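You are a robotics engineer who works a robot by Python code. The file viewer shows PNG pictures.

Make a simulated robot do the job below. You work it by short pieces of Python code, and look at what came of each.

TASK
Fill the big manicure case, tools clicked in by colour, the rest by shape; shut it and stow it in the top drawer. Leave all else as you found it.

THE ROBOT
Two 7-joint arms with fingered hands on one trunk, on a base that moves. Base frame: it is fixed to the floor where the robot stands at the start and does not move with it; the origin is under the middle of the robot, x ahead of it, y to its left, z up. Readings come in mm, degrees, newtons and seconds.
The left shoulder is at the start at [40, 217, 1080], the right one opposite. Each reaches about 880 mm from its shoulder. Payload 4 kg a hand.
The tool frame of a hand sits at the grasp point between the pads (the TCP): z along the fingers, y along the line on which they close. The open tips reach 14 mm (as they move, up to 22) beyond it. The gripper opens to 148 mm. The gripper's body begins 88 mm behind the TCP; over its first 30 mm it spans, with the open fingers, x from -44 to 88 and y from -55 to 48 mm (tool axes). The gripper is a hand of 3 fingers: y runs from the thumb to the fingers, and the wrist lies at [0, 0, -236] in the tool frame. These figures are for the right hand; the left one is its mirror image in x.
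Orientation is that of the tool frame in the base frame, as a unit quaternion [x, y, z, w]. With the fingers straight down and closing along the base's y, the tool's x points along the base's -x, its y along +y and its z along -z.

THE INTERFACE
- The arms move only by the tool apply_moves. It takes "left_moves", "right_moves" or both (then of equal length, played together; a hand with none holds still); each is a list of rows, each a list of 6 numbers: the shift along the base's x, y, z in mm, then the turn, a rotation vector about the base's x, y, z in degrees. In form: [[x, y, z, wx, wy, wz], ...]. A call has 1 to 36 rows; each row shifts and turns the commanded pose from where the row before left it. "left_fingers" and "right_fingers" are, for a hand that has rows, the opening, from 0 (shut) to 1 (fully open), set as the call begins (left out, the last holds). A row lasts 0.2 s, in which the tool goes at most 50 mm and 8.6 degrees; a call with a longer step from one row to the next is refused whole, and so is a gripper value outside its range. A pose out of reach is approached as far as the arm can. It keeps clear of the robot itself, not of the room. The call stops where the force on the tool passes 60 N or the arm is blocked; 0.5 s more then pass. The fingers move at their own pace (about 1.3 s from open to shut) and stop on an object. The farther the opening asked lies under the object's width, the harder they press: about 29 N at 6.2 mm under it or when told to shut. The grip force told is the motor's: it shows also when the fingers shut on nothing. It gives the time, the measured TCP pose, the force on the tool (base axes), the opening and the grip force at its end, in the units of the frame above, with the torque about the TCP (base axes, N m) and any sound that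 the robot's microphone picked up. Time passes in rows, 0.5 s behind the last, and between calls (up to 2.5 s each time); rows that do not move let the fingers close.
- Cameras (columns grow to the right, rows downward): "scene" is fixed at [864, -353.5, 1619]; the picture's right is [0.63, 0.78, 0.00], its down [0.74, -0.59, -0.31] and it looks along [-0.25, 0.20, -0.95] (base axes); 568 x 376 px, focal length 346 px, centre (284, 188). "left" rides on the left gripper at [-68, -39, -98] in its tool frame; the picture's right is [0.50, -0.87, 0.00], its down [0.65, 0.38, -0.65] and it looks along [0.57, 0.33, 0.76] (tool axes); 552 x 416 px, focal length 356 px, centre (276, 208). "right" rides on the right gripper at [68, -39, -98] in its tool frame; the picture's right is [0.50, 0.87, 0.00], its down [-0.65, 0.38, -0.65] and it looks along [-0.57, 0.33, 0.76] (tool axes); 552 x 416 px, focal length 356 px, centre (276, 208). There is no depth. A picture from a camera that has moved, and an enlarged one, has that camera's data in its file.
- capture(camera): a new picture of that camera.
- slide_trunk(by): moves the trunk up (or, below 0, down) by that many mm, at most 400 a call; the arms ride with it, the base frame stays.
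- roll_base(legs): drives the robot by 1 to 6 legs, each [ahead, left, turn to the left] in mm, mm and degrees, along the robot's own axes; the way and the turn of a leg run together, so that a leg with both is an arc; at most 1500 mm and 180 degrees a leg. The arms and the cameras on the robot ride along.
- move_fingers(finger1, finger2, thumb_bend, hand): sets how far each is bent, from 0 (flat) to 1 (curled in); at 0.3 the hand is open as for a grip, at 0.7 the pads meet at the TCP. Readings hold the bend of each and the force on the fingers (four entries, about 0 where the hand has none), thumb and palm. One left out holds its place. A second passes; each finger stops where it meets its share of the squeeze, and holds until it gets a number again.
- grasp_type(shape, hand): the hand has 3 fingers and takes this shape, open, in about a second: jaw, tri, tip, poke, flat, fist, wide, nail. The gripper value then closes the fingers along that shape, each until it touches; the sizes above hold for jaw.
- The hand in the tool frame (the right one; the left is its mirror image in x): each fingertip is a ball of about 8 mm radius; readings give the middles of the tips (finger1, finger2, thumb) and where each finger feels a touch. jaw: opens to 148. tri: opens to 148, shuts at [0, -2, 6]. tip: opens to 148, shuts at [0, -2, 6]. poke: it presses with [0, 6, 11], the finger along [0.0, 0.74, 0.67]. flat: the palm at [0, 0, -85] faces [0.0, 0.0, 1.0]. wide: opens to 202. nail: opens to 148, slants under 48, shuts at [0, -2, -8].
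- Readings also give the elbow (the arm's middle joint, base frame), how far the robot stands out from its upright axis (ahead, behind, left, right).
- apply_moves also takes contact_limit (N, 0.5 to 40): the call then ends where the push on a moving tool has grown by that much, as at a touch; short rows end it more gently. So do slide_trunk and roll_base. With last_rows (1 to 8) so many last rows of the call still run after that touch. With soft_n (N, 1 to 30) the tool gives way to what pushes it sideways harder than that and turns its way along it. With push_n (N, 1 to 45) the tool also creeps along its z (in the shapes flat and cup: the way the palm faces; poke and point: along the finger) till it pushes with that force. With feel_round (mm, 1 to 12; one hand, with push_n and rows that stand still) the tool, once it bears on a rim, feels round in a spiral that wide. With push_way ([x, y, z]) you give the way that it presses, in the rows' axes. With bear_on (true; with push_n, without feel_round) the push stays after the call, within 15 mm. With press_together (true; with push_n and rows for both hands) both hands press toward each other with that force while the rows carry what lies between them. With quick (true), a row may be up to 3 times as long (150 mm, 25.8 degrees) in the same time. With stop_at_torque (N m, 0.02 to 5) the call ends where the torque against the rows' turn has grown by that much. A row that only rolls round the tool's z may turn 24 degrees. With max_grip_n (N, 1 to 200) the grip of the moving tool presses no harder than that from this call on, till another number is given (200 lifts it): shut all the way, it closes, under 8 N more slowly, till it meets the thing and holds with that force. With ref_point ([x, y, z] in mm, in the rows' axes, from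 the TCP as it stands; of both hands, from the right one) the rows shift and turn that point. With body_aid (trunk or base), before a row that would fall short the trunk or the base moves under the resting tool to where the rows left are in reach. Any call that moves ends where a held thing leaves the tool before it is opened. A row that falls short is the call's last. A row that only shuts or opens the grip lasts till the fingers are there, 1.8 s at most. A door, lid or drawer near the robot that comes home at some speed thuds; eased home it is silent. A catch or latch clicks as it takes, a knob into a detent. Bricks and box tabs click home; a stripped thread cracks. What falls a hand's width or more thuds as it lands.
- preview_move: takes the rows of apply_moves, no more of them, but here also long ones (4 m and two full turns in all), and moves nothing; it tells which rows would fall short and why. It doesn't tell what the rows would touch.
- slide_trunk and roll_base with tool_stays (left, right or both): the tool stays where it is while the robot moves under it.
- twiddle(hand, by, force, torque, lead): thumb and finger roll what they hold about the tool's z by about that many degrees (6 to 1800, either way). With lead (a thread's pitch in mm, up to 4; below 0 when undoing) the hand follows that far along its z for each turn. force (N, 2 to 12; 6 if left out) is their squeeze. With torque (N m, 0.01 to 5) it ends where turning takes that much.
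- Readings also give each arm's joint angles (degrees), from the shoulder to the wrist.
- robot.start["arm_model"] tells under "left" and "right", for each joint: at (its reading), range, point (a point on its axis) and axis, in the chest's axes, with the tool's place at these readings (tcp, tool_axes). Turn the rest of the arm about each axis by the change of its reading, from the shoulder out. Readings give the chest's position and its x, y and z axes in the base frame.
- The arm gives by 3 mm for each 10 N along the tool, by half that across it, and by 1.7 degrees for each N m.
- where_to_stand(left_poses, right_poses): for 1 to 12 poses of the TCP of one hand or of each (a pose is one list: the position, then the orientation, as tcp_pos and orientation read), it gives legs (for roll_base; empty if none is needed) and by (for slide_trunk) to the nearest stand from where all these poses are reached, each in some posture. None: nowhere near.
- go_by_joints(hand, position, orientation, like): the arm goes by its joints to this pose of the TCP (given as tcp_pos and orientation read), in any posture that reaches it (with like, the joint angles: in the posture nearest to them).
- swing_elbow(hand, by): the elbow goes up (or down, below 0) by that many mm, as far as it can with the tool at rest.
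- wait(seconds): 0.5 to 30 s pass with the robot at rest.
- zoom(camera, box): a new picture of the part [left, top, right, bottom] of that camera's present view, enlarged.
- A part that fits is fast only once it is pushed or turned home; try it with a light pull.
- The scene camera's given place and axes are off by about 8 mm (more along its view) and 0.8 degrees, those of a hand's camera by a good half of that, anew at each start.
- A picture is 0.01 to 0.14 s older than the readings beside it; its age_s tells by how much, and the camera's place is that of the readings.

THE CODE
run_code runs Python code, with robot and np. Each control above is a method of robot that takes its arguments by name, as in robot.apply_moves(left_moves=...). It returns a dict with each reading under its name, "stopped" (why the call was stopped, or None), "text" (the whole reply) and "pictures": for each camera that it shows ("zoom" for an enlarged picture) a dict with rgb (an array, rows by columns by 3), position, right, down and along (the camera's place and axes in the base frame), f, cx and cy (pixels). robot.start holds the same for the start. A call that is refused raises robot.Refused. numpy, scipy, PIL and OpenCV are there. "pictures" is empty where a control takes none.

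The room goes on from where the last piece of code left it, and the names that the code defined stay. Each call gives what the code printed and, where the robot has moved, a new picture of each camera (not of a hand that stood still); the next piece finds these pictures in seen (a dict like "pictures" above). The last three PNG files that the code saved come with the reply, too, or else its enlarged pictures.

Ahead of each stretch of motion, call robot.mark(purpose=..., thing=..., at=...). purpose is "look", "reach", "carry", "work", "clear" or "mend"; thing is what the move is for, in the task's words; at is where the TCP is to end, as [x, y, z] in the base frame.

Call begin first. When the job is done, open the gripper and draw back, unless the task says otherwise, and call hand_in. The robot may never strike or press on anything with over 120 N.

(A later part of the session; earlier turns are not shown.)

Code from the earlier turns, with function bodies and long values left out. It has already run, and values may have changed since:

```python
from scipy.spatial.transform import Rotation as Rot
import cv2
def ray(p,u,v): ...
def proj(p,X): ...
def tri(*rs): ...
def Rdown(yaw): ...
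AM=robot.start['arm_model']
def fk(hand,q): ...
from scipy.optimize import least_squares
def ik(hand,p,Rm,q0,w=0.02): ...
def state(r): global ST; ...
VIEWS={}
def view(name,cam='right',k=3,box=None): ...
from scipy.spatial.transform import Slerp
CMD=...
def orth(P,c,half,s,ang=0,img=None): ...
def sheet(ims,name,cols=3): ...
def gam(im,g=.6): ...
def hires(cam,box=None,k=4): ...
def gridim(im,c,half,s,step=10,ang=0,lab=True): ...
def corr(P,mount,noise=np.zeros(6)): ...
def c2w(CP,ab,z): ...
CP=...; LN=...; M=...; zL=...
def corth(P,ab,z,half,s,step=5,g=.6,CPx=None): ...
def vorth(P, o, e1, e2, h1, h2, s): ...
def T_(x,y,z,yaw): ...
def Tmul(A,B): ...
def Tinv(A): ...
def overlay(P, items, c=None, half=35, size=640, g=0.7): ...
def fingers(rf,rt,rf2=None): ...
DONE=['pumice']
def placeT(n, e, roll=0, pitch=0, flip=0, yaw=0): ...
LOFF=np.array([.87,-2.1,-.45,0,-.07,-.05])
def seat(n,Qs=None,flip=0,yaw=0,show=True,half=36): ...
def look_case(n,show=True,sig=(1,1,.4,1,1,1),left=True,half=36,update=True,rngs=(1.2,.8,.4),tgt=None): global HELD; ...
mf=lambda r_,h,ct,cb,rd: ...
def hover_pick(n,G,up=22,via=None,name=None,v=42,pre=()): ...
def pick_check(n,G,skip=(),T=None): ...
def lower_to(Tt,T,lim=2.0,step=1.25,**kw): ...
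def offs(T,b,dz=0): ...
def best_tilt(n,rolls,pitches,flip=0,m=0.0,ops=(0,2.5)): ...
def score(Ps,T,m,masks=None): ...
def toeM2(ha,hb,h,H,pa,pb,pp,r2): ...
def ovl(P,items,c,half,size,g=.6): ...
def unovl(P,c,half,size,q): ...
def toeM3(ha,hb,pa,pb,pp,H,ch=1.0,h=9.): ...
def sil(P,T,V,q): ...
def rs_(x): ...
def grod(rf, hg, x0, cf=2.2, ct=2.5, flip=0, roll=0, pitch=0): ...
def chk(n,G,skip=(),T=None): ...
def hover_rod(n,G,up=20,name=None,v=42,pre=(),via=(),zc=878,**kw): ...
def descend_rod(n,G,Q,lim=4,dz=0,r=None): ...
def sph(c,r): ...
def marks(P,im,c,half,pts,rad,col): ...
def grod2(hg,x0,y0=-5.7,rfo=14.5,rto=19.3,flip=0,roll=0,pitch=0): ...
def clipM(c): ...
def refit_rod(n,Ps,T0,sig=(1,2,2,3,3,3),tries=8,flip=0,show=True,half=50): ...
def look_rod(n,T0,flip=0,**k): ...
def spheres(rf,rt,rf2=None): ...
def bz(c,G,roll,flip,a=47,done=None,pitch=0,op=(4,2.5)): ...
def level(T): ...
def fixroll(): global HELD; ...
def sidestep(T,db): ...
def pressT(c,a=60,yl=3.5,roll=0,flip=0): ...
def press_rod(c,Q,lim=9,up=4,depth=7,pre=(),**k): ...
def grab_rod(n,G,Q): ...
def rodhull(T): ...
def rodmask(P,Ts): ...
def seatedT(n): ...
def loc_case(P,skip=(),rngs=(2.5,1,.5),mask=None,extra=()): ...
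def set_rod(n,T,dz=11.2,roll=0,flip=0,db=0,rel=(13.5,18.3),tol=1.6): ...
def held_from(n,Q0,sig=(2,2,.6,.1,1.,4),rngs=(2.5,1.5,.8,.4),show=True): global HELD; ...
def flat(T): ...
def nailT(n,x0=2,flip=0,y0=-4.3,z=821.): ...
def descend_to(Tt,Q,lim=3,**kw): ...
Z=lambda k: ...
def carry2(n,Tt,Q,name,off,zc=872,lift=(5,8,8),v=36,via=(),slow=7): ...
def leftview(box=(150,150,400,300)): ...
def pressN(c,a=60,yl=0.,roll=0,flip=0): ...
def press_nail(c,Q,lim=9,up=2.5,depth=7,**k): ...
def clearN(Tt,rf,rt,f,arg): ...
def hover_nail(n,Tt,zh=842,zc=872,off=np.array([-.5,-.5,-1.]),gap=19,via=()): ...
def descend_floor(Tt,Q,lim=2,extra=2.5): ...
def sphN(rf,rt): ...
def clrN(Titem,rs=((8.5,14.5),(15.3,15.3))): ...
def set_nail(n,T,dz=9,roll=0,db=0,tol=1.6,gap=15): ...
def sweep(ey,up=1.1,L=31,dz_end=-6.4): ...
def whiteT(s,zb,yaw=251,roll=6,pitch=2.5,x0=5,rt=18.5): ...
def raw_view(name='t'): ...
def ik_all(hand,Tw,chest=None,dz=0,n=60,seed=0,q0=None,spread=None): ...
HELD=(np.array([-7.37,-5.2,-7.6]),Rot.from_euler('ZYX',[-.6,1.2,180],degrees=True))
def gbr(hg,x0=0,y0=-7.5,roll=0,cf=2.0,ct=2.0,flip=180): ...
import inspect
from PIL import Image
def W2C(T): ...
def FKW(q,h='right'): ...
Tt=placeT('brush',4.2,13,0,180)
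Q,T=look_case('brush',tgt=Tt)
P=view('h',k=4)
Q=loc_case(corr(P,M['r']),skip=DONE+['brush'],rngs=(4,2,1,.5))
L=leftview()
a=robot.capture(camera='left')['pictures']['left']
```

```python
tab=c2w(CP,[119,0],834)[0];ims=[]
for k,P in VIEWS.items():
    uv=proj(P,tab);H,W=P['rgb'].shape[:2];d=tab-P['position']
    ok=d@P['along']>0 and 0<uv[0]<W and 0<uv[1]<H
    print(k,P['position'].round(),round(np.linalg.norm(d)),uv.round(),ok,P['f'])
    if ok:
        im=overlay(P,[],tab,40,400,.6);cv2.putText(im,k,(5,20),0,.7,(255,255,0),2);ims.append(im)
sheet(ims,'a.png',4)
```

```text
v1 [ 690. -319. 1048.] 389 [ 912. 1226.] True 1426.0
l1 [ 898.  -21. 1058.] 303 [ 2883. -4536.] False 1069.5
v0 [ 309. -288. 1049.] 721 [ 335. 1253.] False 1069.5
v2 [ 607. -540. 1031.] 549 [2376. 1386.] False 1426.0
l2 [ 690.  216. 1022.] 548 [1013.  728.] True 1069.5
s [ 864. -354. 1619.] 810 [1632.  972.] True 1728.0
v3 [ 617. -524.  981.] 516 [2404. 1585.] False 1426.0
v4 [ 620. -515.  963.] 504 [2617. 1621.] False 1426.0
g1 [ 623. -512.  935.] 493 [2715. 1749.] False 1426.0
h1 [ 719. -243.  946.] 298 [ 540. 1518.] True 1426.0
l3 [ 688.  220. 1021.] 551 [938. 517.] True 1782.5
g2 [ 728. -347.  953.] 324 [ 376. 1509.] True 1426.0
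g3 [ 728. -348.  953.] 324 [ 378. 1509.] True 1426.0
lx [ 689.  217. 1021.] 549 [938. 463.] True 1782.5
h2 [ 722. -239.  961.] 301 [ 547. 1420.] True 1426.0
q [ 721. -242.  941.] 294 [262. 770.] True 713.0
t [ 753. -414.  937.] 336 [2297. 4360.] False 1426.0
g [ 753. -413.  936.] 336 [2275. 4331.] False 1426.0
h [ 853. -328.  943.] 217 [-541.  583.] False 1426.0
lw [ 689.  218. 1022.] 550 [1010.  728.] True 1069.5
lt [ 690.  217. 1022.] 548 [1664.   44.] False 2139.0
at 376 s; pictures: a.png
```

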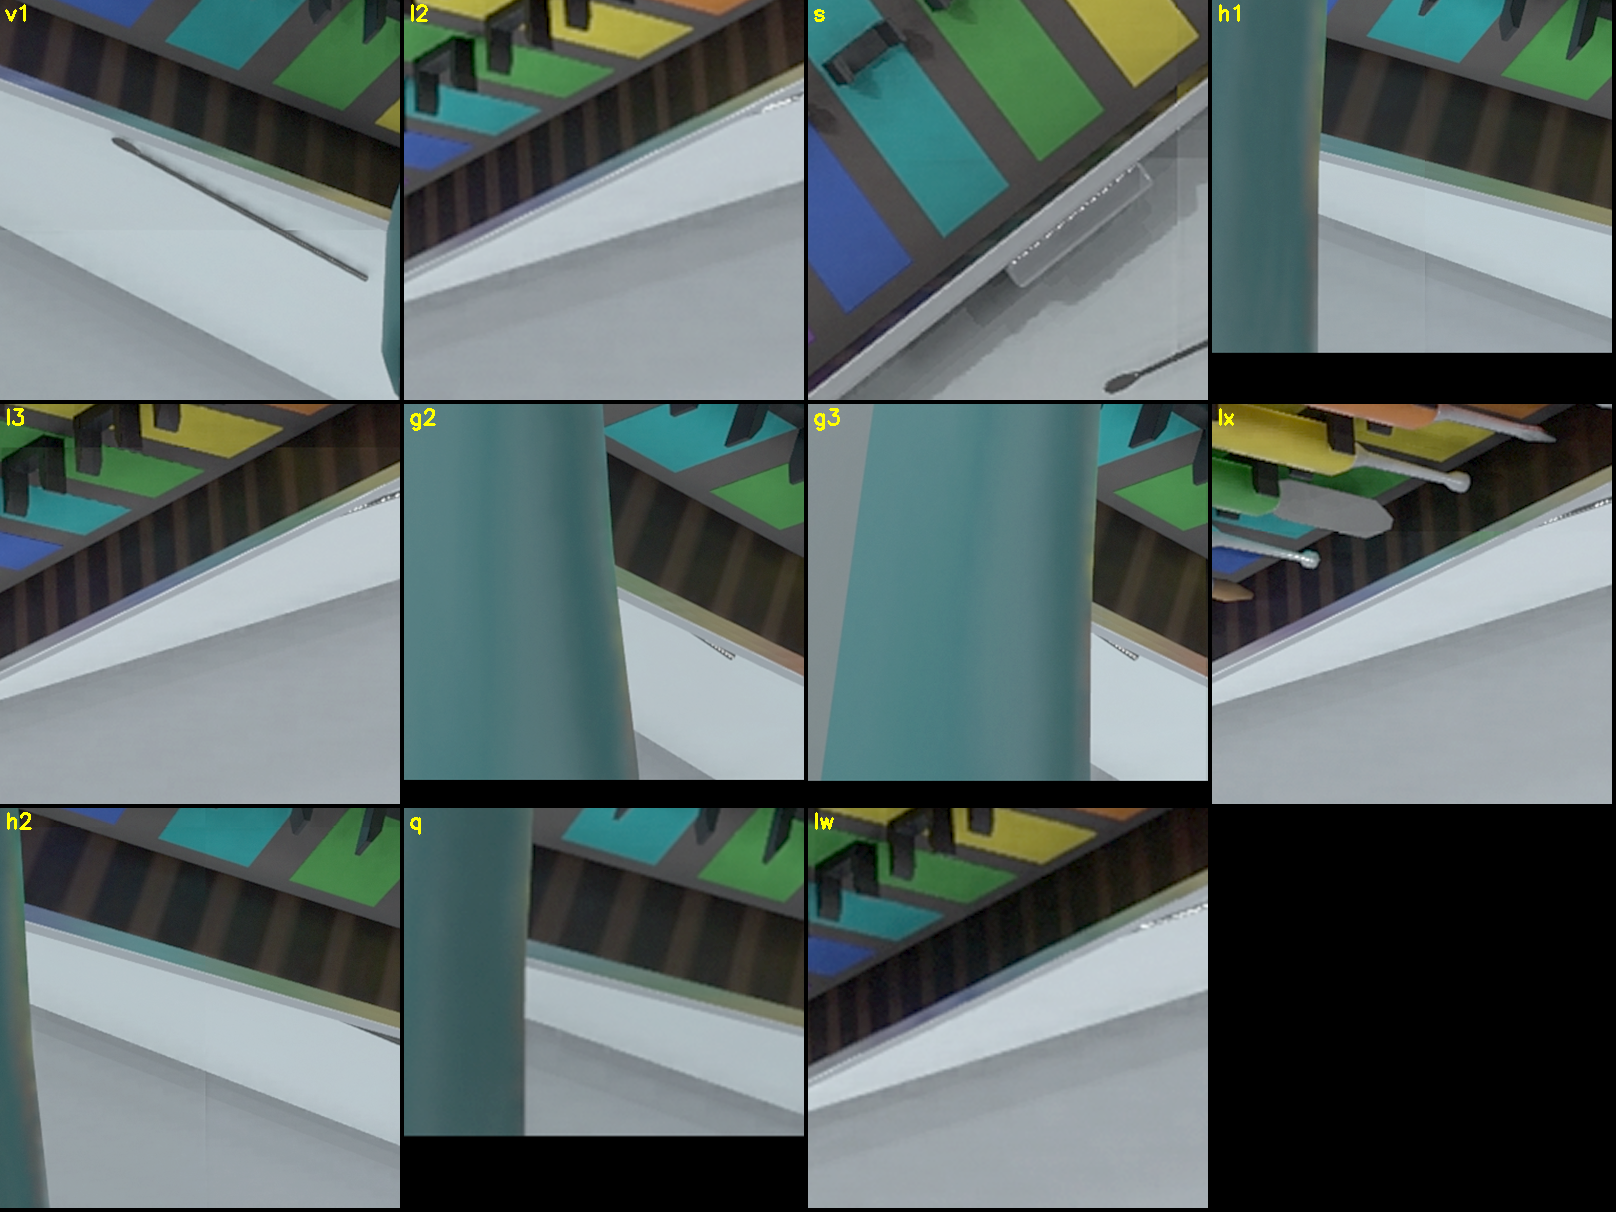

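```python
print(LN,zL,ST['stands out'],ST['trunk travel left (down, up)'],ST['robot x, y, heading'],ST['chest position'])
c=np.array(ST['chest position']);A=np.array(ST['chest axes']).T
pts=FKW(np.array(ST['right_joint angles']))[2];print(np.round(pts));print([round(np.linalg.norm(pts[i+1]-pts[i])) for i in range(6)])
HZ=834.3;HA=0.8
def Tcase(): return T_(CP[0],CP[1],0,CP[2])
def Rb(deg): return Rot.from_euler('y',-deg,degrees=True)
def lidpt(th,r,u,b):
    return np.array([HA,b,HZ])+Rb(th).apply([r,0,u])
def hand_lid(th,phi,b,r=106.5+1.6,u=-6.8+0,ft=np.array([0,6.75,6.2])):
    # the middle between the two inner fingertips sits at (r,u) of the lid
    R=Rb(phi)*Rdown(90);return Tmul(Tcase(),(lidpt(th,r,u,b)-R.apply(ft),R))
lo,hi=np.array(AM['right']['range']).T
seq=[(0,0),(20,20),(40,40),(60,60),(80,80),(100,95),(120,95),(140,85),(160,72),(170,65)]
for dx,dz in ((0,0),(0,100),(-80,0),(-80,100),(-120,0),(-120,60)):
  for b in (35,-35):
    q=np.array(ST['right_joint angles']);out=[]
    for th,ph in seq:
        T=hand_lid(th,ph,b);p=A.T@(T[0]-c-[dx,0,dz]);q,e=ik('right',p,A.T@T[1].as_matrix(),q);out.append((th,round(e),round(min((q-lo).min(),(hi-q).min()))))
    print(dx,dz,b,out,q.round())
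Image.fromarray(np.zeros((8,8,3),np.uint8)).save('s.png')
```

```text
[ 82.15  23.47  10.05 109.95   8.03] 815.6337996819653 [517.0, 276.0, 552.0, 540.0] [-251.0, 255.0] [376.6, -28.4, 0.1] [383.5, -29.6, 1081.0]
[[ 419. -175. 1082.]
 [ 419. -245. 1082.]
 [ 490. -326. 1061.]
 [ 679. -495. 1017.]
 [ 737. -424. 1035.]
 [ 801. -252. 1078.]
 [ 808. -253. 1024.]]
[70, 110, 257, 94, 189, 55]
0 0 35 [(0, 0, 20), (20, 0, 7), (40, 0, 0), (60, 19, 0), (80, 74, 0), (100, 104, 0), (120, 111, 0), (140, 93, 0), (160, 74, 0), (170, 64, 0)] [ 121.  -23. -146.  144. -164.  111.  147.]
0 0 -35 [(0, 0, 21), (20, 0, 9), (40, 0, 0), (60, 36, 0), (80, 109, 0), (100, 133, 0), (120, 135, 0), (140, 123, 0), (160, 113, 0), (170, 108, 0)] [ 118.  -19. -147.  144. -164.  116.  143.]
0 100 35 [(0, 0, 17), (20, 0, 2), (40, 0, 0), (60, 53, 0), (80, 110, 0), (100, 147, 0), (120, 154, 0), (140, 132, 0), (160, 103, 0), (170, 90, 0)] [ 110.  -23. -147.  139. -164.  114.  145.]
0 100 -35 [(0, 0, 19), (20, 0, 5), (40, 0, 0), (60, 75, 0), (80, 144, 0), (100, 173, 0), (120, 173, 0), (140, 153, 0), (160, 132, 0), (170, 124, 0)] [ 108.  -23. -147.  144. -164.  121.  146.]
-80 0 35 [(0, 8, 9), (20, 0, 4), (40, 0, 0), (60, 4, 0), (80, 79, 0), (100, 118, 0), (120, 112, 0), (140, 88, 0), (160, 66, 0), (170, 57, 0)] [ 126.  -15. -147.  140. -164.  100.  142.]
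-80 0 -35 [(0, 1, 10), (20, 0, 6), (40, 0, 0), (60, 18, 0), (80, 105, 0), (100, 152, 0), (120, 146, 0), (140, 124, 0), (160, 103, 0), (170, 91, 0)] [ 128.   -1. -147.  143. -164.   97.  132.]
-80 100 35 [(0, 16, 9), (20, 0, 3), (40, 0, 0), (60, 36, 0), (80, 112, 0), (100, 156, 0), (120, 153, 0), (140, 128, 0), (160, 104, 0), (170, 93, 0)] [ 110.  -15. -147.  128. -164.  104.  134.]
-80 100 -35 [(0, 9, 9), (20, 0, 5), (40, 0, 0), (60, 52, 0), (80, 139, 0), (100, 188, 0), (120, 185, 0), (140, 162, 0), (160, 140, 0), (170, 127, 0)] [ 112.   -4. -147.  132. -164.  101.  129.]
-120 0 35 [(0, 40, 9), (20, 0, 10), (40, 0, 0), (60, 0, 0), (80, 76, 0), (100, 125, 0), (120, 122, 0), (140, 96, 0), (160, 71, 0), (170, 58, 0)] [ 125.   -7. -147.  132. -164.   93.  133.]
-120 0 -35 [(0, 32, 9), (20, 0, 10), (40, 0, 0), (60, 8, 0), (80, 98, 0), (100, 156, 0), (120, 156, 0), (140, 131, 0), (160, 104, 0), (170, 88, 0)] [ 127.    9. -147.  135. -164.   88.  122.]
-120 60 35 [(0, 43, 9), (20, 0, 9), (40, 0, 0), (60, 14, 0), (80, 95, 0), (100, 146, 0), (120, 144, 0), (140, 118, 0), (160, 92, 0), (170, 79, 0)] [ 116.   -8. -147.  126. -164.   96.  130.]
-120 60 -35 [(0, 35, 9), (20, 0, 9), (40, 0, 0), (60, 28, 0), (80, 118, 0), (100, 177, 0), (120, 177, 0), (140, 152, 0), (160, 125, 0), (170, 109, 0)] [ 118.    5. -147.  129. -164.   91.  122.]
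at 376 s; pictures: s.png
```

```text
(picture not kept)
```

```python
print(ST['left_joint angles'],AM['left']['range'],ST['left_elbow'])
def ikm(h,p,Rm,q0,wm=.6,w=.03):
    lo,hi=np.array(AM[h]['range']).T
    def f(q):
        a,b,_=fk(h,q);m=np.minimum(q-lo,hi-q)
        return np.r_[a-p,300*Rot.from_matrix(b@Rm.T).as_rotvec(),w*(q-q0),wm*.05*np.maximum(0,25-m)]
    r=least_squares(f,np.clip(q0,lo+.5,hi-.5),bounds=(lo,hi),max_nfev=40)
    return r.x,np.linalg.norm(r.fun[:6]),np.minimum(r.x-lo,hi-r.x).min()
def hand_lid(th,phi,b,inner='f',psi=0,r=108.1,u=-6.8):
    ft=np.array([0,6.75,6.2]) if inner=='f' else np.array([0,-8.65,6.2])
    R=Rb(phi)*Rot.from_euler('x',psi,degrees=True)*Rdown(90 if inner=='f' else -90);return Tmul(Tcase(),(lidpt(th,r,u,b)-R.apply(ft),R))
def chain(h,Ts,q,off=np.zeros(3),show=False):
    out=[]
    for T in Ts:
        q,e,m=ikm(h,A.T@(T[0]-c-off),A.T@T[1].as_matrix(),q);out.append((round(e),round(m)))
        if show: print('    ',q.round(),round(e),(FKW(q,h)[2][3]+off).round())
    return out,q
seq=[(0,5),(15,18),(30,30),(45,45),(60,58),(80,75),(100,90),(120,92),(140,82),(160,70),(170,65)]
for inner,b in (('f',35),('f',58),('t',47),('t',70)):
    Ts=[hand_lid(th,ph,b,inner) for th,ph in seq]
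    q=np.array(ST['left_joint angles']);p0,R0=CMD['left'];sl=Slerp([0,1],Rot.concatenate([R0,Ts[0][1]]))
    pre=[(p0+(Ts[0][0]-p0)*s,sl(s)) for s in np.linspace(.15,.9,6)]
    o_,q=chain('left',pre+Ts,q,show=(b in(35,47)));print('left',inner,b,o_[6:])
Image.fromarray(np.zeros((8,8,3),np.uint8)).save('s.png')
```

```text
[77.5, 48.5, -48.0, 139.4, -120.6, 118.4, 105.1] [[-66.0, 170.0], [-23.0, 147.0], [-147.0, 147.0], [2.0, 144.0], [-164.0, 164.0], [-164.0, 164.0], [-172.0, 172.0]] [678.0, 443.9, 1045.2]
     [  80.   39.  -59.  130. -127.  117.   96.] 0 [ 716.  400. 1046.]
     [  83.   31.  -67.  119. -130.  115.   85.] 0 [ 745.  353. 1052.]
     [  85.   23.  -73.  106. -131.  113.   74.] 0 [ 766.  302. 1060.]
     [  87.   13.  -79.   91. -131.  110.   61.] 0 [ 781.  244. 1068.]
     [  88.    3.  -84.   73. -130.  108.   46.] 0 [ 785.  177. 1074.]
     [  89.  -11.  -87.   47. -128.  105.   27.] 0 [ 772.   91. 1077.]
     [  89.  -23.  -90.   22. -126.  102.   10.] 9 [ 743.   18. 1074.]
     [  90.  -13.  -89.   52. -136.   99.   32.] 0 [ 768.   78. 1085.]
     [  93.   -8.  -93.   72. -145.   97.   48.] 0 [ 776.  110. 1102.]
     [  99.   -6. -101.   89. -156.   98.   68.] 0 [ 776.  122. 1132.]
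     [ 108.   -9. -112.  100. -164.  100.   87.] 0 [ 761.  102. 1178.]
     [ 124.  -23. -129.  110. -164.  100.  116.] 16 [ 701.   24. 1248.]
     [ 130.  -23. -126.  117. -164.  106.  117.] 88 [ 679.   23. 1280.]
     [ 132.  -23. -123.  123. -164.  111.  117.] 109 [ 673.   23. 1287.]
     [ 127.  -23. -120.  125. -164.  114.  115.] 85 [ 688.   22. 1266.]
     [ 119.  -23. -119.  125. -164.  115.  114.] 56 [ 710.   21. 1229.]
     [ 116.  -23. -119.  124. -164.  115.  113.] 45 [ 719.   22. 1209.]
left f 35 [(9, 0), (0, 10), (0, 15), (0, 8), (0, 0), (16, 0), (88, 0), (109, 0), (85, 0), (56, 0), (45, 0)]
left f 58 [(0, 2), (0, 14), (0, 17), (0, 6), (0, 0), (13, 0), (84, 0), (105, 0), (80, 0), (51, 0), (40, 0)]
     [  78.   38.  -55.  133. -134.  122.  122.] 0 [ 717.  395. 1033.]
     [  78.   30.  -62.  125. -144.  125.  138.] 0 [ 745.  346. 1029.]
     [  79.   21.  -67.  113. -150.  126.  152.] 0 [ 765.  294. 1027.]
     [  79.   12.  -69.   99. -155.  126.  164.] 0 [ 777.  238. 1023.]
     [  78.    2.  -68.   80. -160.  127.  172.] 0 [ 779.  174. 1019.]
     [  80.  -14.  -63.   44. -164.  122.  172.] 16 [ 765.   75. 1038.]
     [  84.  -23.  -55.   17. -164.  113.  172.] 34 [ 745.   23. 1067.]
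     [  87.  -23.  -56.   19. -164.  109.  172.] 67 [ 746.   23. 1084.]
     [  90.  -23.  -57.   21. -164.  107.  172.] 109 [ 745.   23. 1099.]
     [  93.  -23.  -58.   24. -164.  104.  172.] 168 [ 744.   22. 1113.]
     [  95.  -23.  -60.   28. -164.  103.  172.] 223 [ 742.   22. 1125.]
     [  -4.  -23.  -17.  113. -164.   25.  131.] 184 [426.  37. 748.]
     [ -13.  -23.  -26.  116. -164.   10.  131.] 130 [373.  33. 753.]
     [ -21.  -23.  -30.  120. -164.    4.  129.] 114 [323.  31. 765.]
     [ -31.  -23.  -32.  125. -164.    8.  126.] 133 [268.  31. 787.]
     [ -39.  -23.  -31.  127. -164.   12.  125.] 157 [229.  31. 811.]
     [ -41.  -23.  -30.  128. -164.   14.  125.] 167 [220.  31. 817.]
left t 47 [(34, 0), (67, 0), (109, 0), (168, 0), (223, 0), (184, 0), (130, 0), (114, 0), (133, 0), (157, 0), (167, 0)]
left t 70 [(22, 0), (63, 0), (108, 0), (168, 0), (225, 0), (177, 0), (123, 0), (107, 0), (126, 0), (151, 0), (160, 0)]
at 376 s; pictures: s.png
```

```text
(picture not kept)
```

```python
seq=[(0,0),(15,15),(30,30),(45,43),(60,56),(80,74),(100,88),(120,90),(140,80),(160,68),(170,62)]
for inner,b in (('f',35),('f',-35),('t',47)):
    Ts=[hand_lid(th,ph,b,inner) for th,ph in seq]
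    S=[s for s in ik_all('right',Ts[0],n=40) if s[0][5]<0 and s[0][4]>0 and s[1]>8]
    S=sorted(S,key=lambda s:abs(s[0][0]-90));print(inner,b,[s[0].round().tolist() for s in S[:3]])
    if not S: continue
    for off in ((0,0,0),(-60,0,0)):
        o_,q=chain('right',Ts,S[0][0],np.array(off,float),show=(off[0]==0));print('right',inner,b,off,o_)
Image.fromarray(np.zeros((8,8,3),np.uint8)).save('s.png')
```

```text
f 35 [[95.0, 19.0, -103.0, 65.0, 129.0, -98.0, -102.0], [72.0, 14.0, -51.0, 65.0, 114.0, -144.0, -81.0]]
     [  95.   19. -103.   65.  129.  -98. -102.] 0 [ 773. -337. 1105.]
     [  98.   26. -102.   86.  111.  -90.  -89.] 0 [ 756. -381. 1125.]
     [ 100.   31. -102.  104.   93.  -90.  -72.] 0 [ 743. -409. 1134.]
     [ 101.   33. -103.  118.   80.  -96.  -56.] 0 [ 736. -421. 1135.]
     [ 100.   33. -106.  130.   70. -110.  -38.] 0 [ 737. -421. 1128.]
     [  89.   31. -107.  142.   66. -145.  -14.] 0 [ 747. -408. 1069.]
     [  64.   30.  -97.  144.   44. -164.  -22.] 7 [ 716. -402.  936.]
     [  53.   27.  -96.  144.   27. -163.  -32.] 20 [ 688. -387.  878.]
     [  40.   22.  -84.  144.   22. -159.  -48.] 44 [ 647. -354.  816.]
     [  27.   14.  -68.  144.   24. -155.  -65.] 56 [ 594. -306.  766.]
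     [  20.    9.  -57.  144.   23. -151.  -78.] 56 [ 561. -275.  746.]
right f 35 (0, 0, 0) [(0, 35), (0, 45), (0, 40), (0, 26), (0, 14), (0, 2), (7, 0), (20, 0), (44, 0), (56, 0), (56, 0)]
right f 35 (-60, 0, 0) [(0, 29), (0, 43), (0, 47), (0, 40), (0, 27), (0, 14), (0, 9), (0, 4), (7, 0), (19, 0), (17, 0)]
f -35 [[96.0, 28.0, -105.0, 69.0, 129.0, -97.0, -107.0], [72.0, 23.0, -53.0, 69.0, 117.0, -141.0, -86.0], [71.0, 23.0, -52.0, 69.0, 117.0, -142.0, -86.0]]
     [  96.   28. -105.   69.  129.  -97. -107.] 0 [ 755. -388. 1110.]
     [  99.   35. -103.   90.  110.  -88.  -95.] 0 [ 731. -433. 1125.]
     [ 100.   41. -102.  107.   92.  -87.  -80.] 0 [ 709. -464. 1127.]
     [  99.   45. -101.  121.   77.  -92.  -65.] 0 [ 695. -482. 1122.]
     [  97.   47. -102.  134.   64. -104.  -50.] 0 [ 689. -491. 1107.]
     [  88.   46. -107.  144.   47. -125.  -33.] 10 [ 695. -486. 1064.]
     [  73.   43. -111.  144.   25. -143.  -26.] 29 [ 690. -473.  989.]
     [  62.   42. -110.  144.   14. -148.  -27.] 42 [ 671. -467.  935.]
     [  52.   39. -101.  144.   17. -149.  -32.] 71 [ 652. -454.  891.]
     [  43.   36.  -88.  144.   30. -150.  -38.] 88 [ 633. -435.  853.]
     [  40.   34.  -79.  144.   41. -152.  -41.] 89 [ 628. -426.  842.]
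right f -35 (0, 0, 0) [(0, 35), (0, 44), (0, 37), (0, 23), (0, 10), (10, 0), (29, 0), (42, 0), (71, 0), (88, 0), (89, 0)]
right f -35 (-60, 0, 0) [(0, 32), (0, 46), (0, 47), (0, 36), (0, 23), (0, 10), (0, 4), (1, 0), (30, 0), (44, 0), (42, 0)]
t 47 [[90.0, 18.0, -92.0, 63.0, 125.0, -106.0, 83.0], [89.0, 18.0, -91.0, 63.0, 124.0, -107.0, 83.0], [86.0, 18.0, -85.0, 63.0, 122.0, -112.0, 85.0]]
     [  90.   18.  -92.   63.  125. -106.   83.] 0 [ 776. -329. 1079.]
     [  92.   25.  -91.   85.  109. -100.   95.] 0 [ 762. -374. 1092.]
     [  93.   30.  -91.  103.   94. -100.  109.] 0 [ 750. -402. 1097.]
     [  93.   32.  -93.  117.   82. -106.  124.] 0 [ 743. -415. 1098.]
     [  92.   32.  -96.  129.   73. -118.  140.] 0 [ 743. -416. 1091.]
     [  78.   30.  -93.  141.   65. -151.  157.] 0 [ 741. -403. 1010.]
     [  61.   28.  -92.  144.   41. -162.  151.] 3 [ 713. -390.  919.]
     [  51.   25.  -93.  144.   25. -162.  143.] 16 [ 686. -374.  867.]
     [  38.   19.  -81.  144.   21. -158.  128.] 39 [ 643. -336.  807.]
     [  26.   11.  -66.  144.   22. -155.  111.] 50 [ 589. -287.  760.]
     [  19.    6.  -56.  144.   21. -151.   99.] 50 [ 557. -256.  743.]
right t 47 (0, 0, 0) [(0, 39), (0, 48), (0, 41), (0, 27), (0, 15), (0, 3), (3, 0), (16, 0), (39, 0), (50, 0), (50, 0)]
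right t 47 (-60, 0, 0) [(0, 23), (0, 41), (0, 48), (0, 41), (0, 28), (0, 15), (0, 9), (0, 5), (3, 0), (13, 0), (11, 0)]
at 376 s; pictures: s.png
```

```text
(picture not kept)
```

```python
Lw=view('lw2','left',k=3)
Image.fromarray(gam(VIEWS['v0']['rgb'],.6)).save('a.png')
Image.fromarray(gam(Lw['rgb'][:900,:1100],.6)).save('b.png')
```

```text
at 376 s; pictures: a.png, b.png
```

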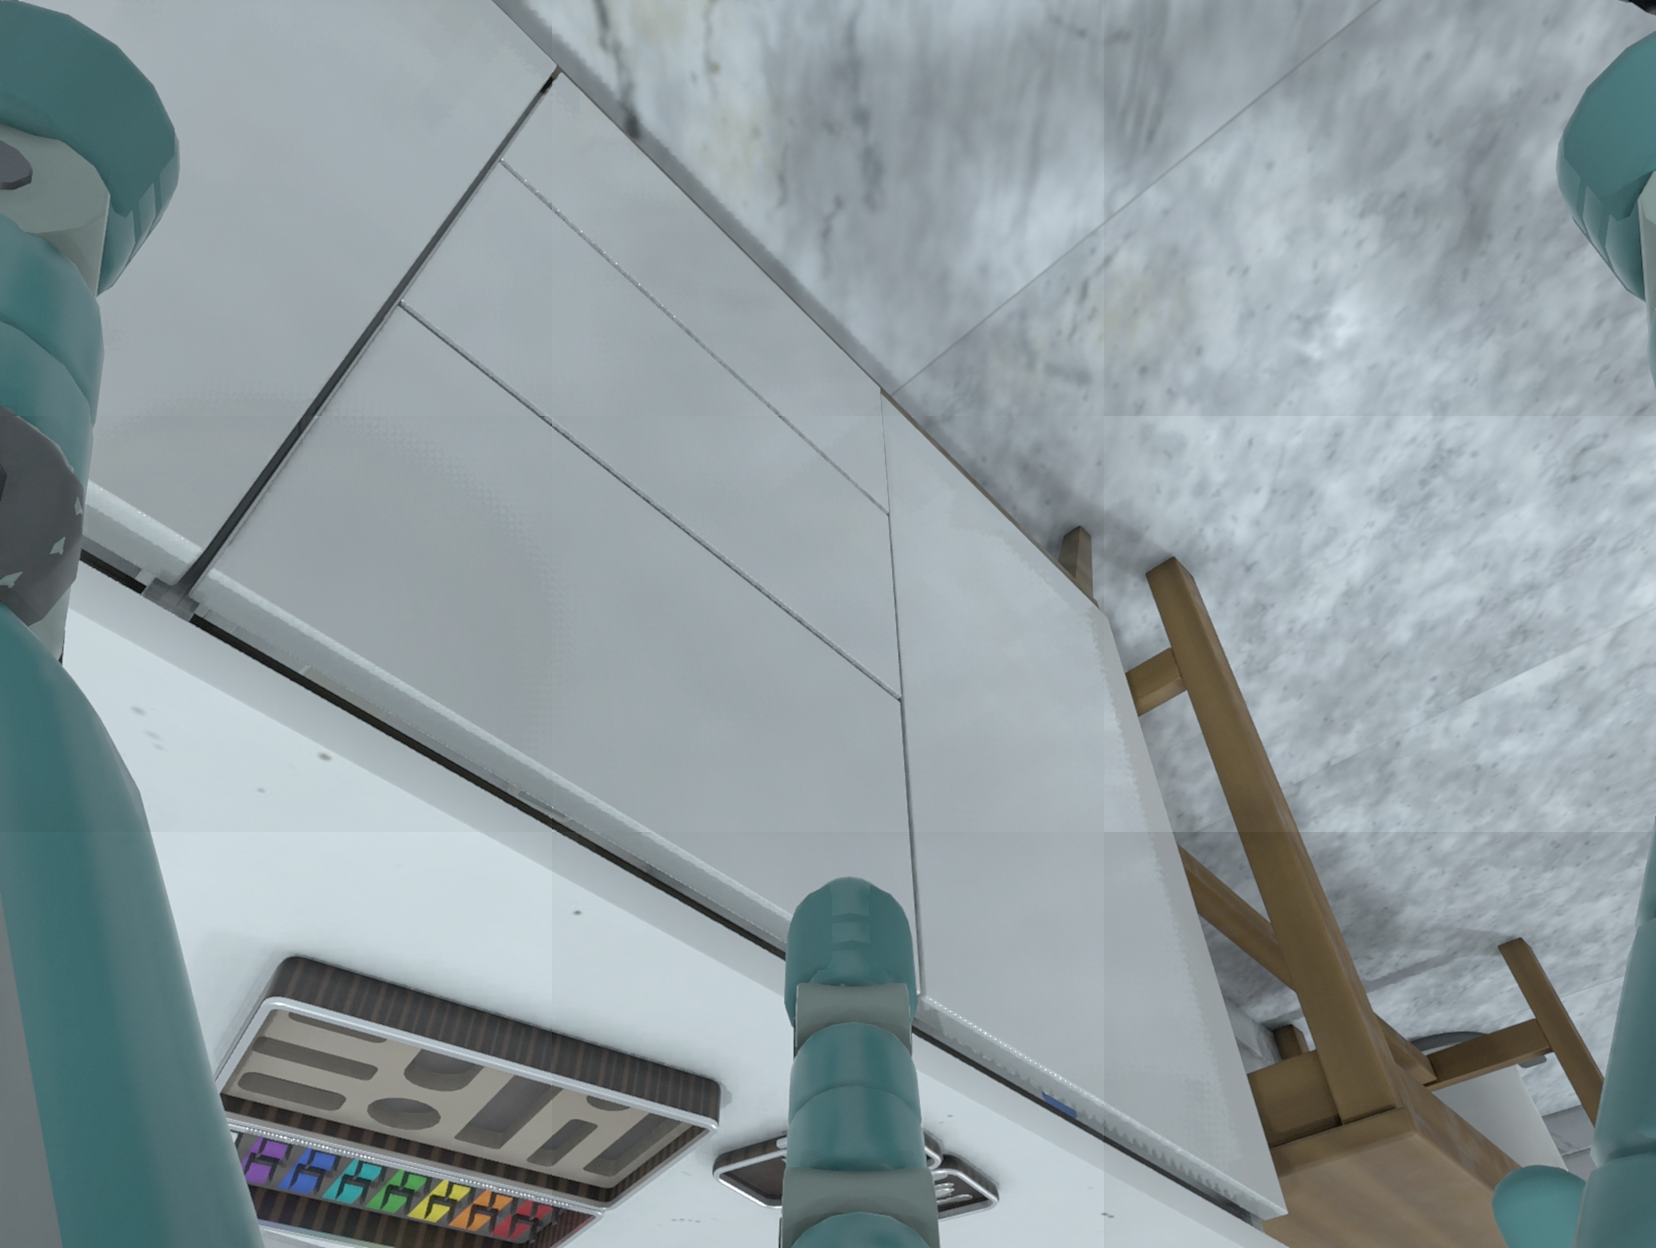

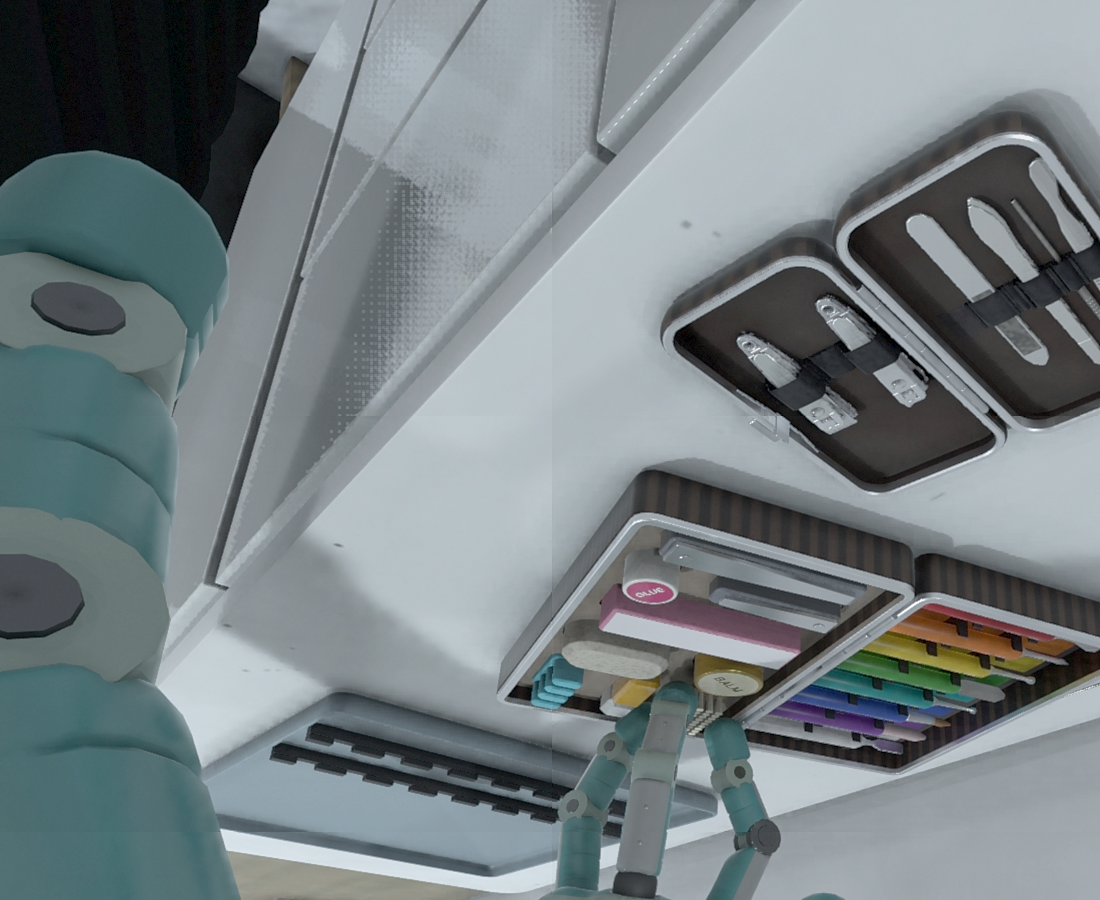

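```python
V0=corr(VIEWS['v0'],M['r']);L2=corr(Lw,M['l'],LOFF*[1,1,1,0,0,0]+[-.2,.9,.2,-.02,-.04,.03])
def crop(P,c,h=60,k=4,g=.8,lab=20):
    x0,y0=int(c[0]-h),int(c[1]-h);im=cv2.resize(gam(P['rgb'][max(y0,0):y0+2*h,max(x0,0):x0+2*h],g),None,fx=k,fy=k,interpolation=cv2.INTER_CUBIC);x0=max(x0,0);y0=max(y0,0)
    im=np.ascontiguousarray(im)
    for x in range(-(-x0//lab)*lab,x0+2*h,lab): cv2.line(im,((x-x0)*k,0),((x-x0)*k,8),(255,0,0),1);cv2.putText(im,str(x),((x-x0)*k+2,20),0,.4,(255,0,0),1)
    for y in range(-(-y0//lab)*lab,y0+2*h,lab): cv2.line(im,(0,(y-y0)*k),(8,(y-y0)*k),(255,0,0),1);cv2.putText(im,str(y),(10,(y-y0)*k+4),0,.4,(255,0,0),1)
    out=np.zeros((2*h*k,2*h*k,3),np.uint8);out[:im.shape[0],:im.shape[1]]=im;return out
sheet([crop(V0,(190,610),70,4,1.5),crop(V0,(940,1010),70,4,1.5),crop(V0,(1260,1190),58,4,1.5),crop(L2,(220,590),70,4,1.2),crop(L2,(605,145),70,4,1.2),crop(L2,(303,277),70,4,1.2)],'a.png',3)
```

```text
at 376 s; pictures: a.png
```

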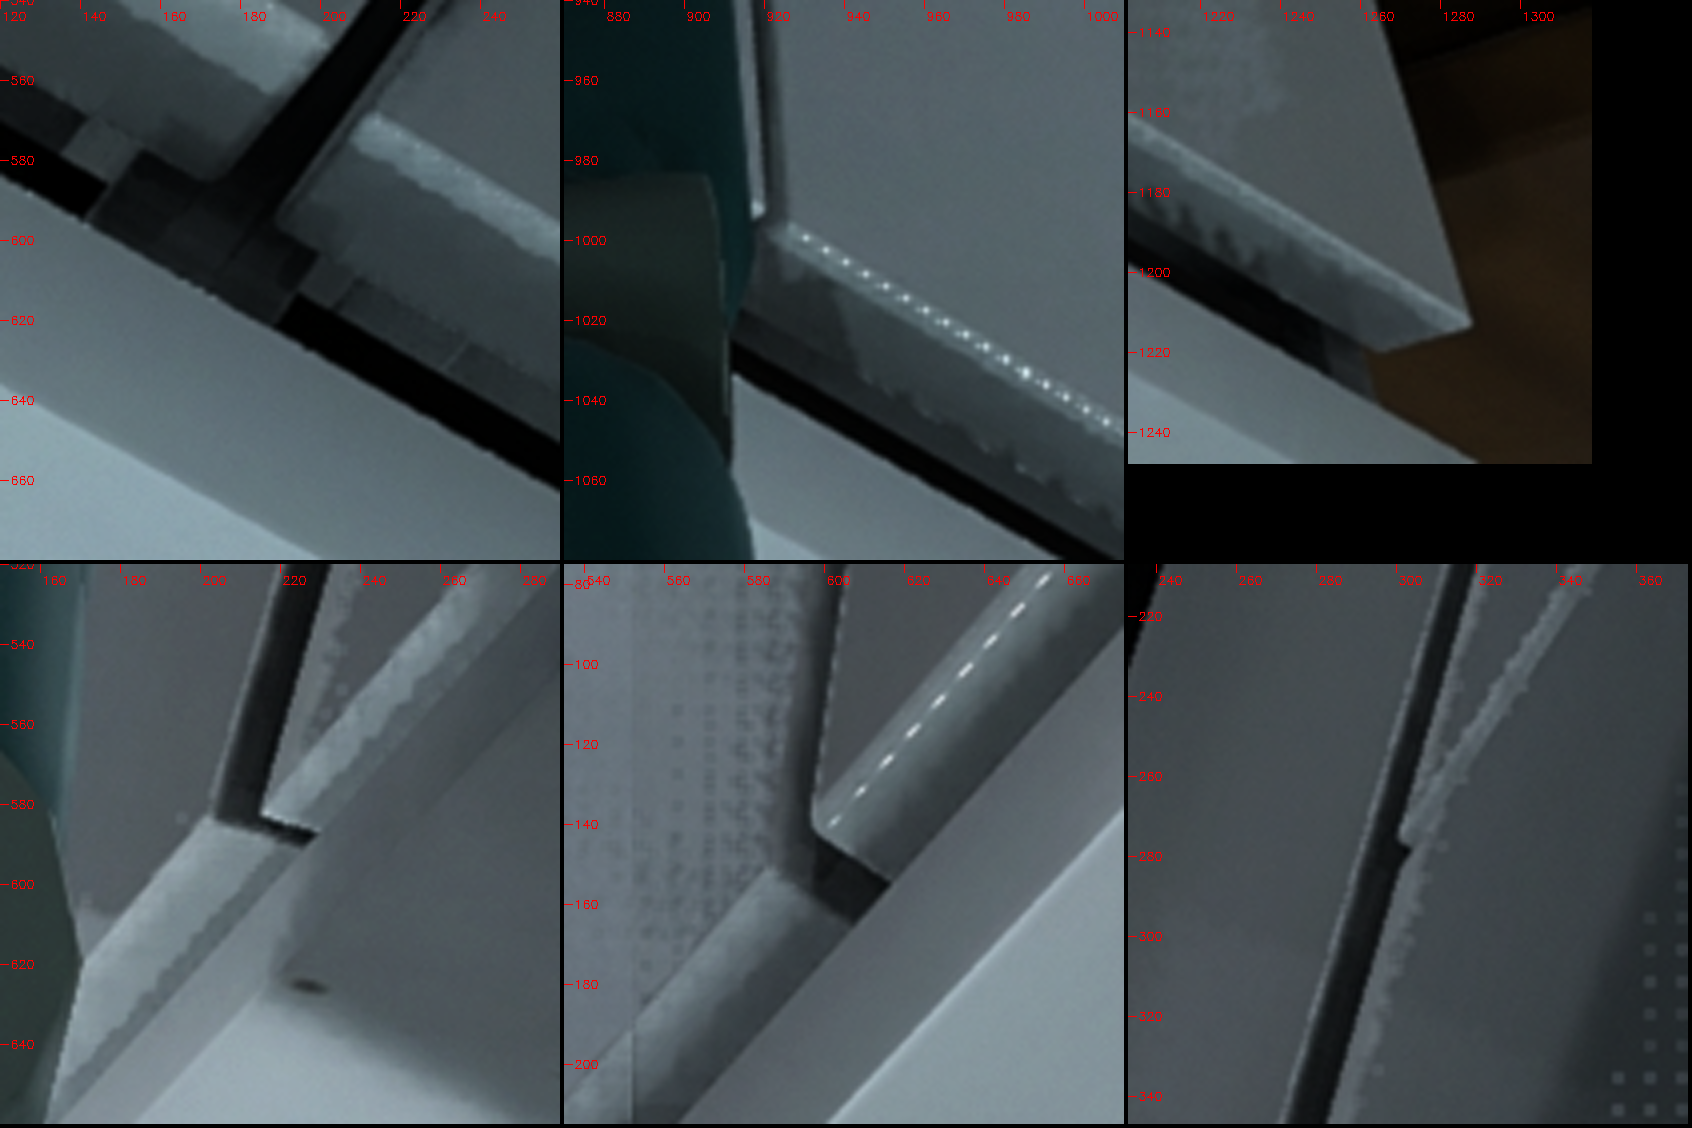

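```python
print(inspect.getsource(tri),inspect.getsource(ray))
nU=np.array([np.cos(np.radians(-16.7)),np.sin(np.radians(-16.7)),0]);nV=np.array([-nU[1],nU[0],0])
def uvz(X): X=np.array(X);return np.array([X@nU,X@nV,X[2]])
for nm,a,b in (('TR',(212,568),(215,582)),('TL',(919,993),(587,150)),('2R',(400,303),(300,276))):
    r_=tri(ray(V0,*a),ray(L2,*b));print(nm,r_,uvz(r_[0] if isinstance(r_,tuple) else r_))
def plane(P,a,b):
    o1,d1=ray(P,*a);o2,d2=ray(P,*b);n=np.cross(d1,d2);n/=np.linalg.norm(n);return n,n@o1
def line(pa,pb):
    out=[]
    for v in (-150,250):
        out.append(uvz(np.linalg.solve(np.array([pa[0],pb[0],nV]),[pa[1],pb[1],v])))
    return out
print('plate low',line(plane(V0,(142,596),(912,1035)),plane(L2,(230,587),(675,91))))
print('plate top',line(plane(V0,(120,637),(917,1070)),plane(L2,(215,628),(675,137))))
print('drawer top',line(plane(V0,(212,568),(919,993)),plane(L2,(215,582),(587,150))))
print(uvz(V0['position']),uvz(L2['position']))
Image.fromarray(np.zeros((8,8,3),np.uint8)).save('s.png')
```

```text
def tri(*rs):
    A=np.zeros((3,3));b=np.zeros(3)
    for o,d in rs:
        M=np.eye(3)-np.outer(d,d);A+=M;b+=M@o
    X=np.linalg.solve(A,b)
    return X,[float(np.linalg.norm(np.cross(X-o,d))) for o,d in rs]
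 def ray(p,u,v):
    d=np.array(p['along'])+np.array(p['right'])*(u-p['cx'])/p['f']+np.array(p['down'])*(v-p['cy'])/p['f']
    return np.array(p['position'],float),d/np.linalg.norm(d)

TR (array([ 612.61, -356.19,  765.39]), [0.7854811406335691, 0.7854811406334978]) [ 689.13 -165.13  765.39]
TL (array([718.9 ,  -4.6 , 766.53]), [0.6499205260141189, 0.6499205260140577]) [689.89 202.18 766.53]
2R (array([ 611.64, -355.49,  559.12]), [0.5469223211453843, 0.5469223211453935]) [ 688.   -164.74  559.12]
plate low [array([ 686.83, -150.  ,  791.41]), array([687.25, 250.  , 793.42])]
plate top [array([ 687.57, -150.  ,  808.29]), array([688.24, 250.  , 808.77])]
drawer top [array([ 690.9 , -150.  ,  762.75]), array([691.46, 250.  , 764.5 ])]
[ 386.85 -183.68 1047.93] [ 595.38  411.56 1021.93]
at 376 s; pictures: s.png
```

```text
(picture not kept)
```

```python
def uvo(P,u,v,z,half,s,step=10,g=.7):
    cc=nU*u+nV*v+[0,0,z];return gridim(gam(orth(P,cc,half,s,-16.7),g),[u,v],half,s,step)
a=uvo(V0,710,-130,765.5,(45,100),8);b=uvo(V0,710,50,765.5,(45,100),8);c_=uvo(V0,710,280,766.5,(45,100),8)
Image.fromarray(np.vstack([a,b])).save('a.png');Image.fromarray(c_).save('b.png')
```

```text
at 376 s; pictures: a.png, b.png
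```

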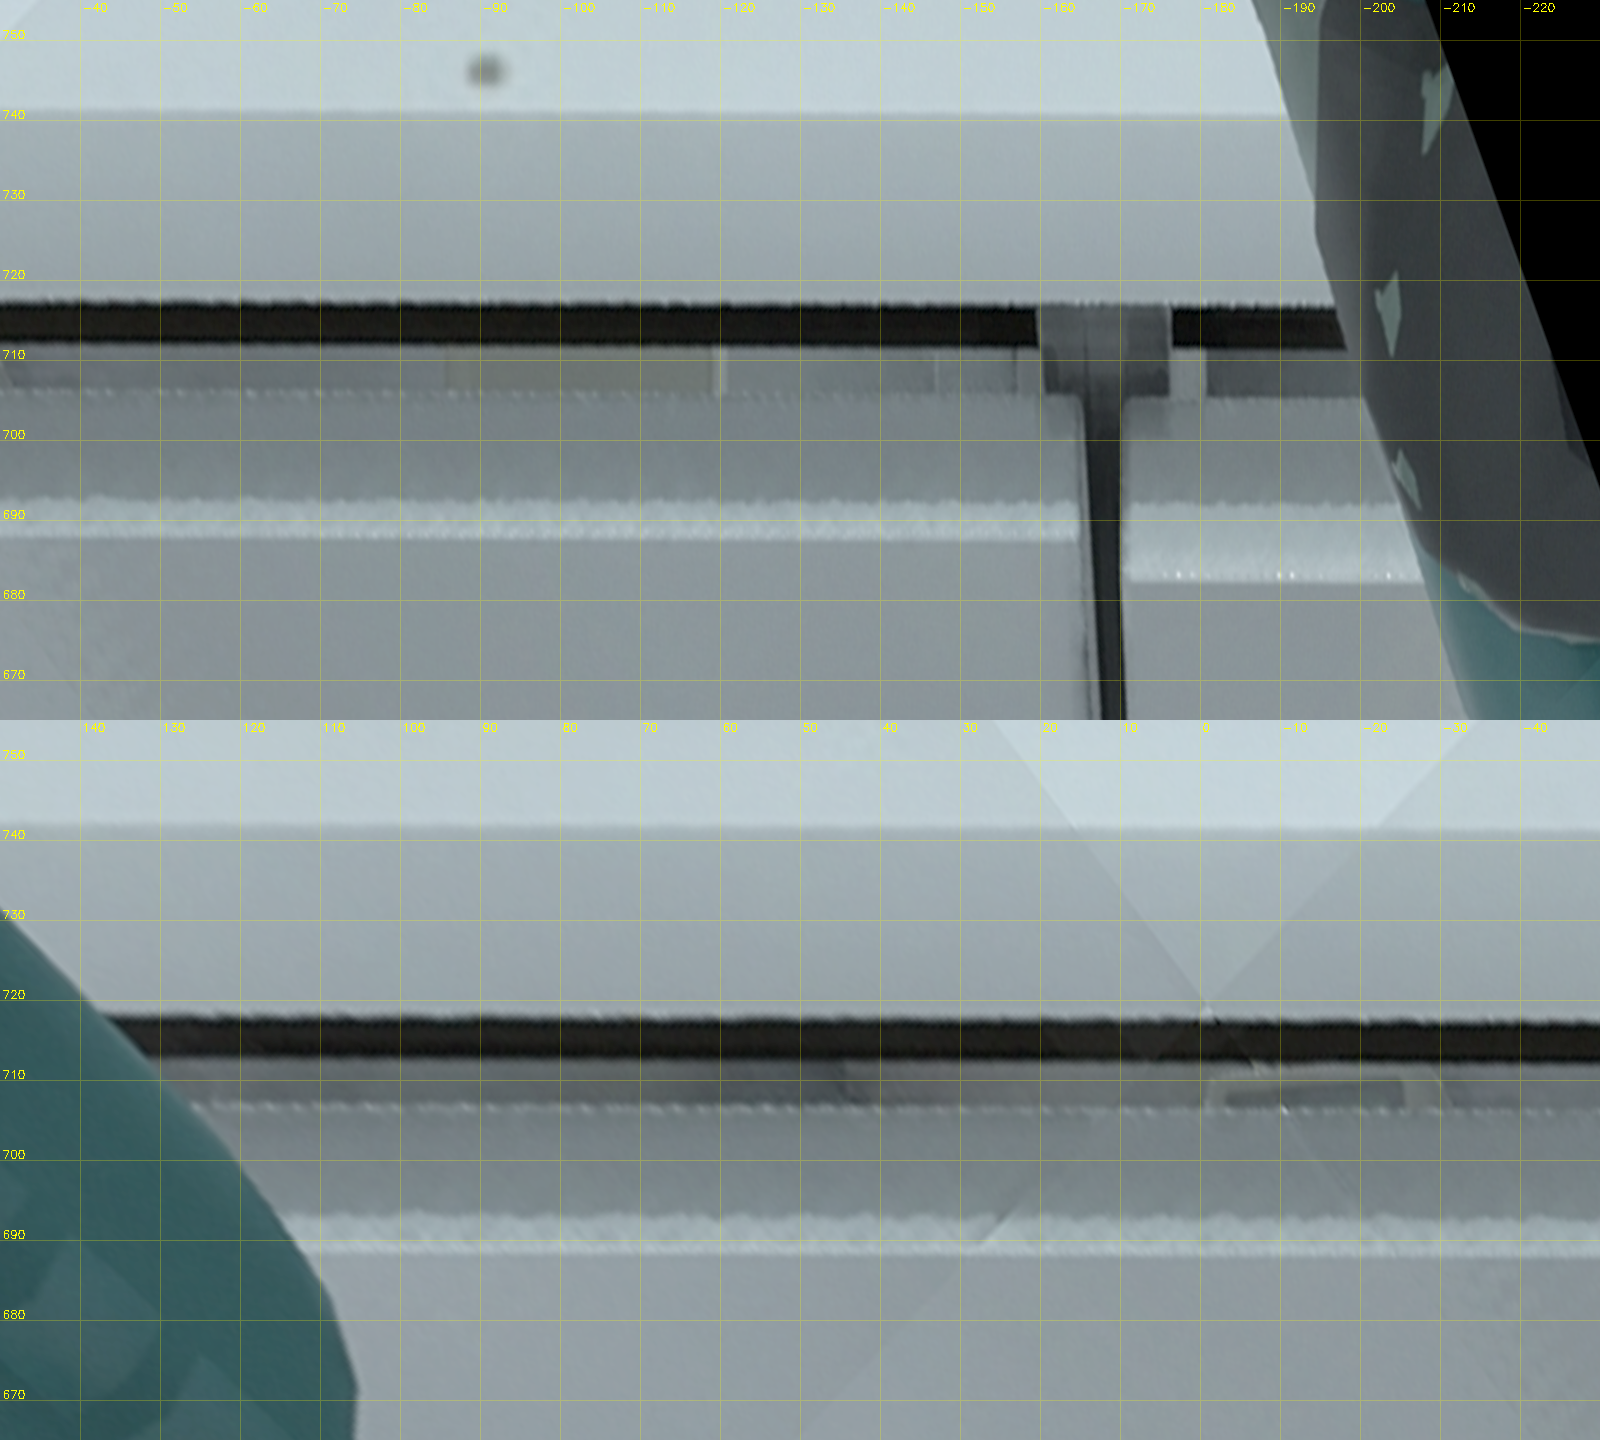

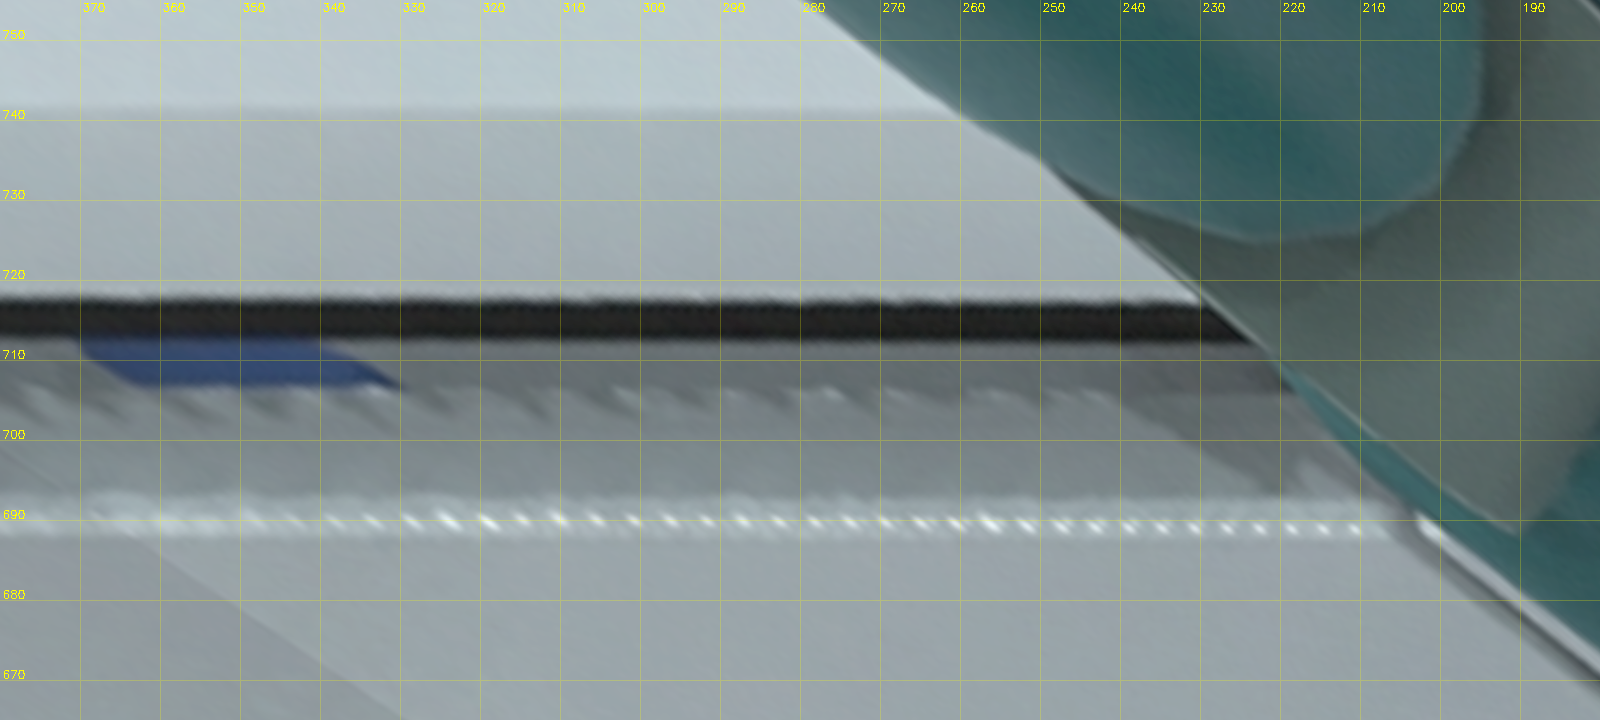

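```python
a=uvo(V0,710,500,766.5,(35,130),6,g=.5)
Image.fromarray(np.vstack([a,cv2.resize(gam(V0['rgb'][1140:1248,1080:1340],.5),(1560,648),interpolation=cv2.INTER_CUBIC)])).save('a.png')
ims=[]
for k in ('v1','v2','v3','v4','g1','h1','g2','h2','t','g','h','l1'):
    P=VIEWS[k];print(k,uvz(P['position']).round())
Image.fromarray(gam(VIEWS['v2']['rgb'],.6)).resize((1104,832)).save('b.png')
```

```text
v1 [ 752. -107. 1048.]
v2 [ 736. -343. 1031.]
v3 [ 742. -325.  981.]
v4 [ 742. -315.  963.]
g1 [ 743. -311.  935.]
h1 [758. -26. 946.]
g2 [ 797. -124.  953.]
h2 [760. -22. 961.]
t [ 840. -180.  937.]
g [ 840. -180.  936.]
h [911. -69. 943.]
l1 [ 866.  238. 1058.]
at 376 s; pictures: a.png, b.png
```

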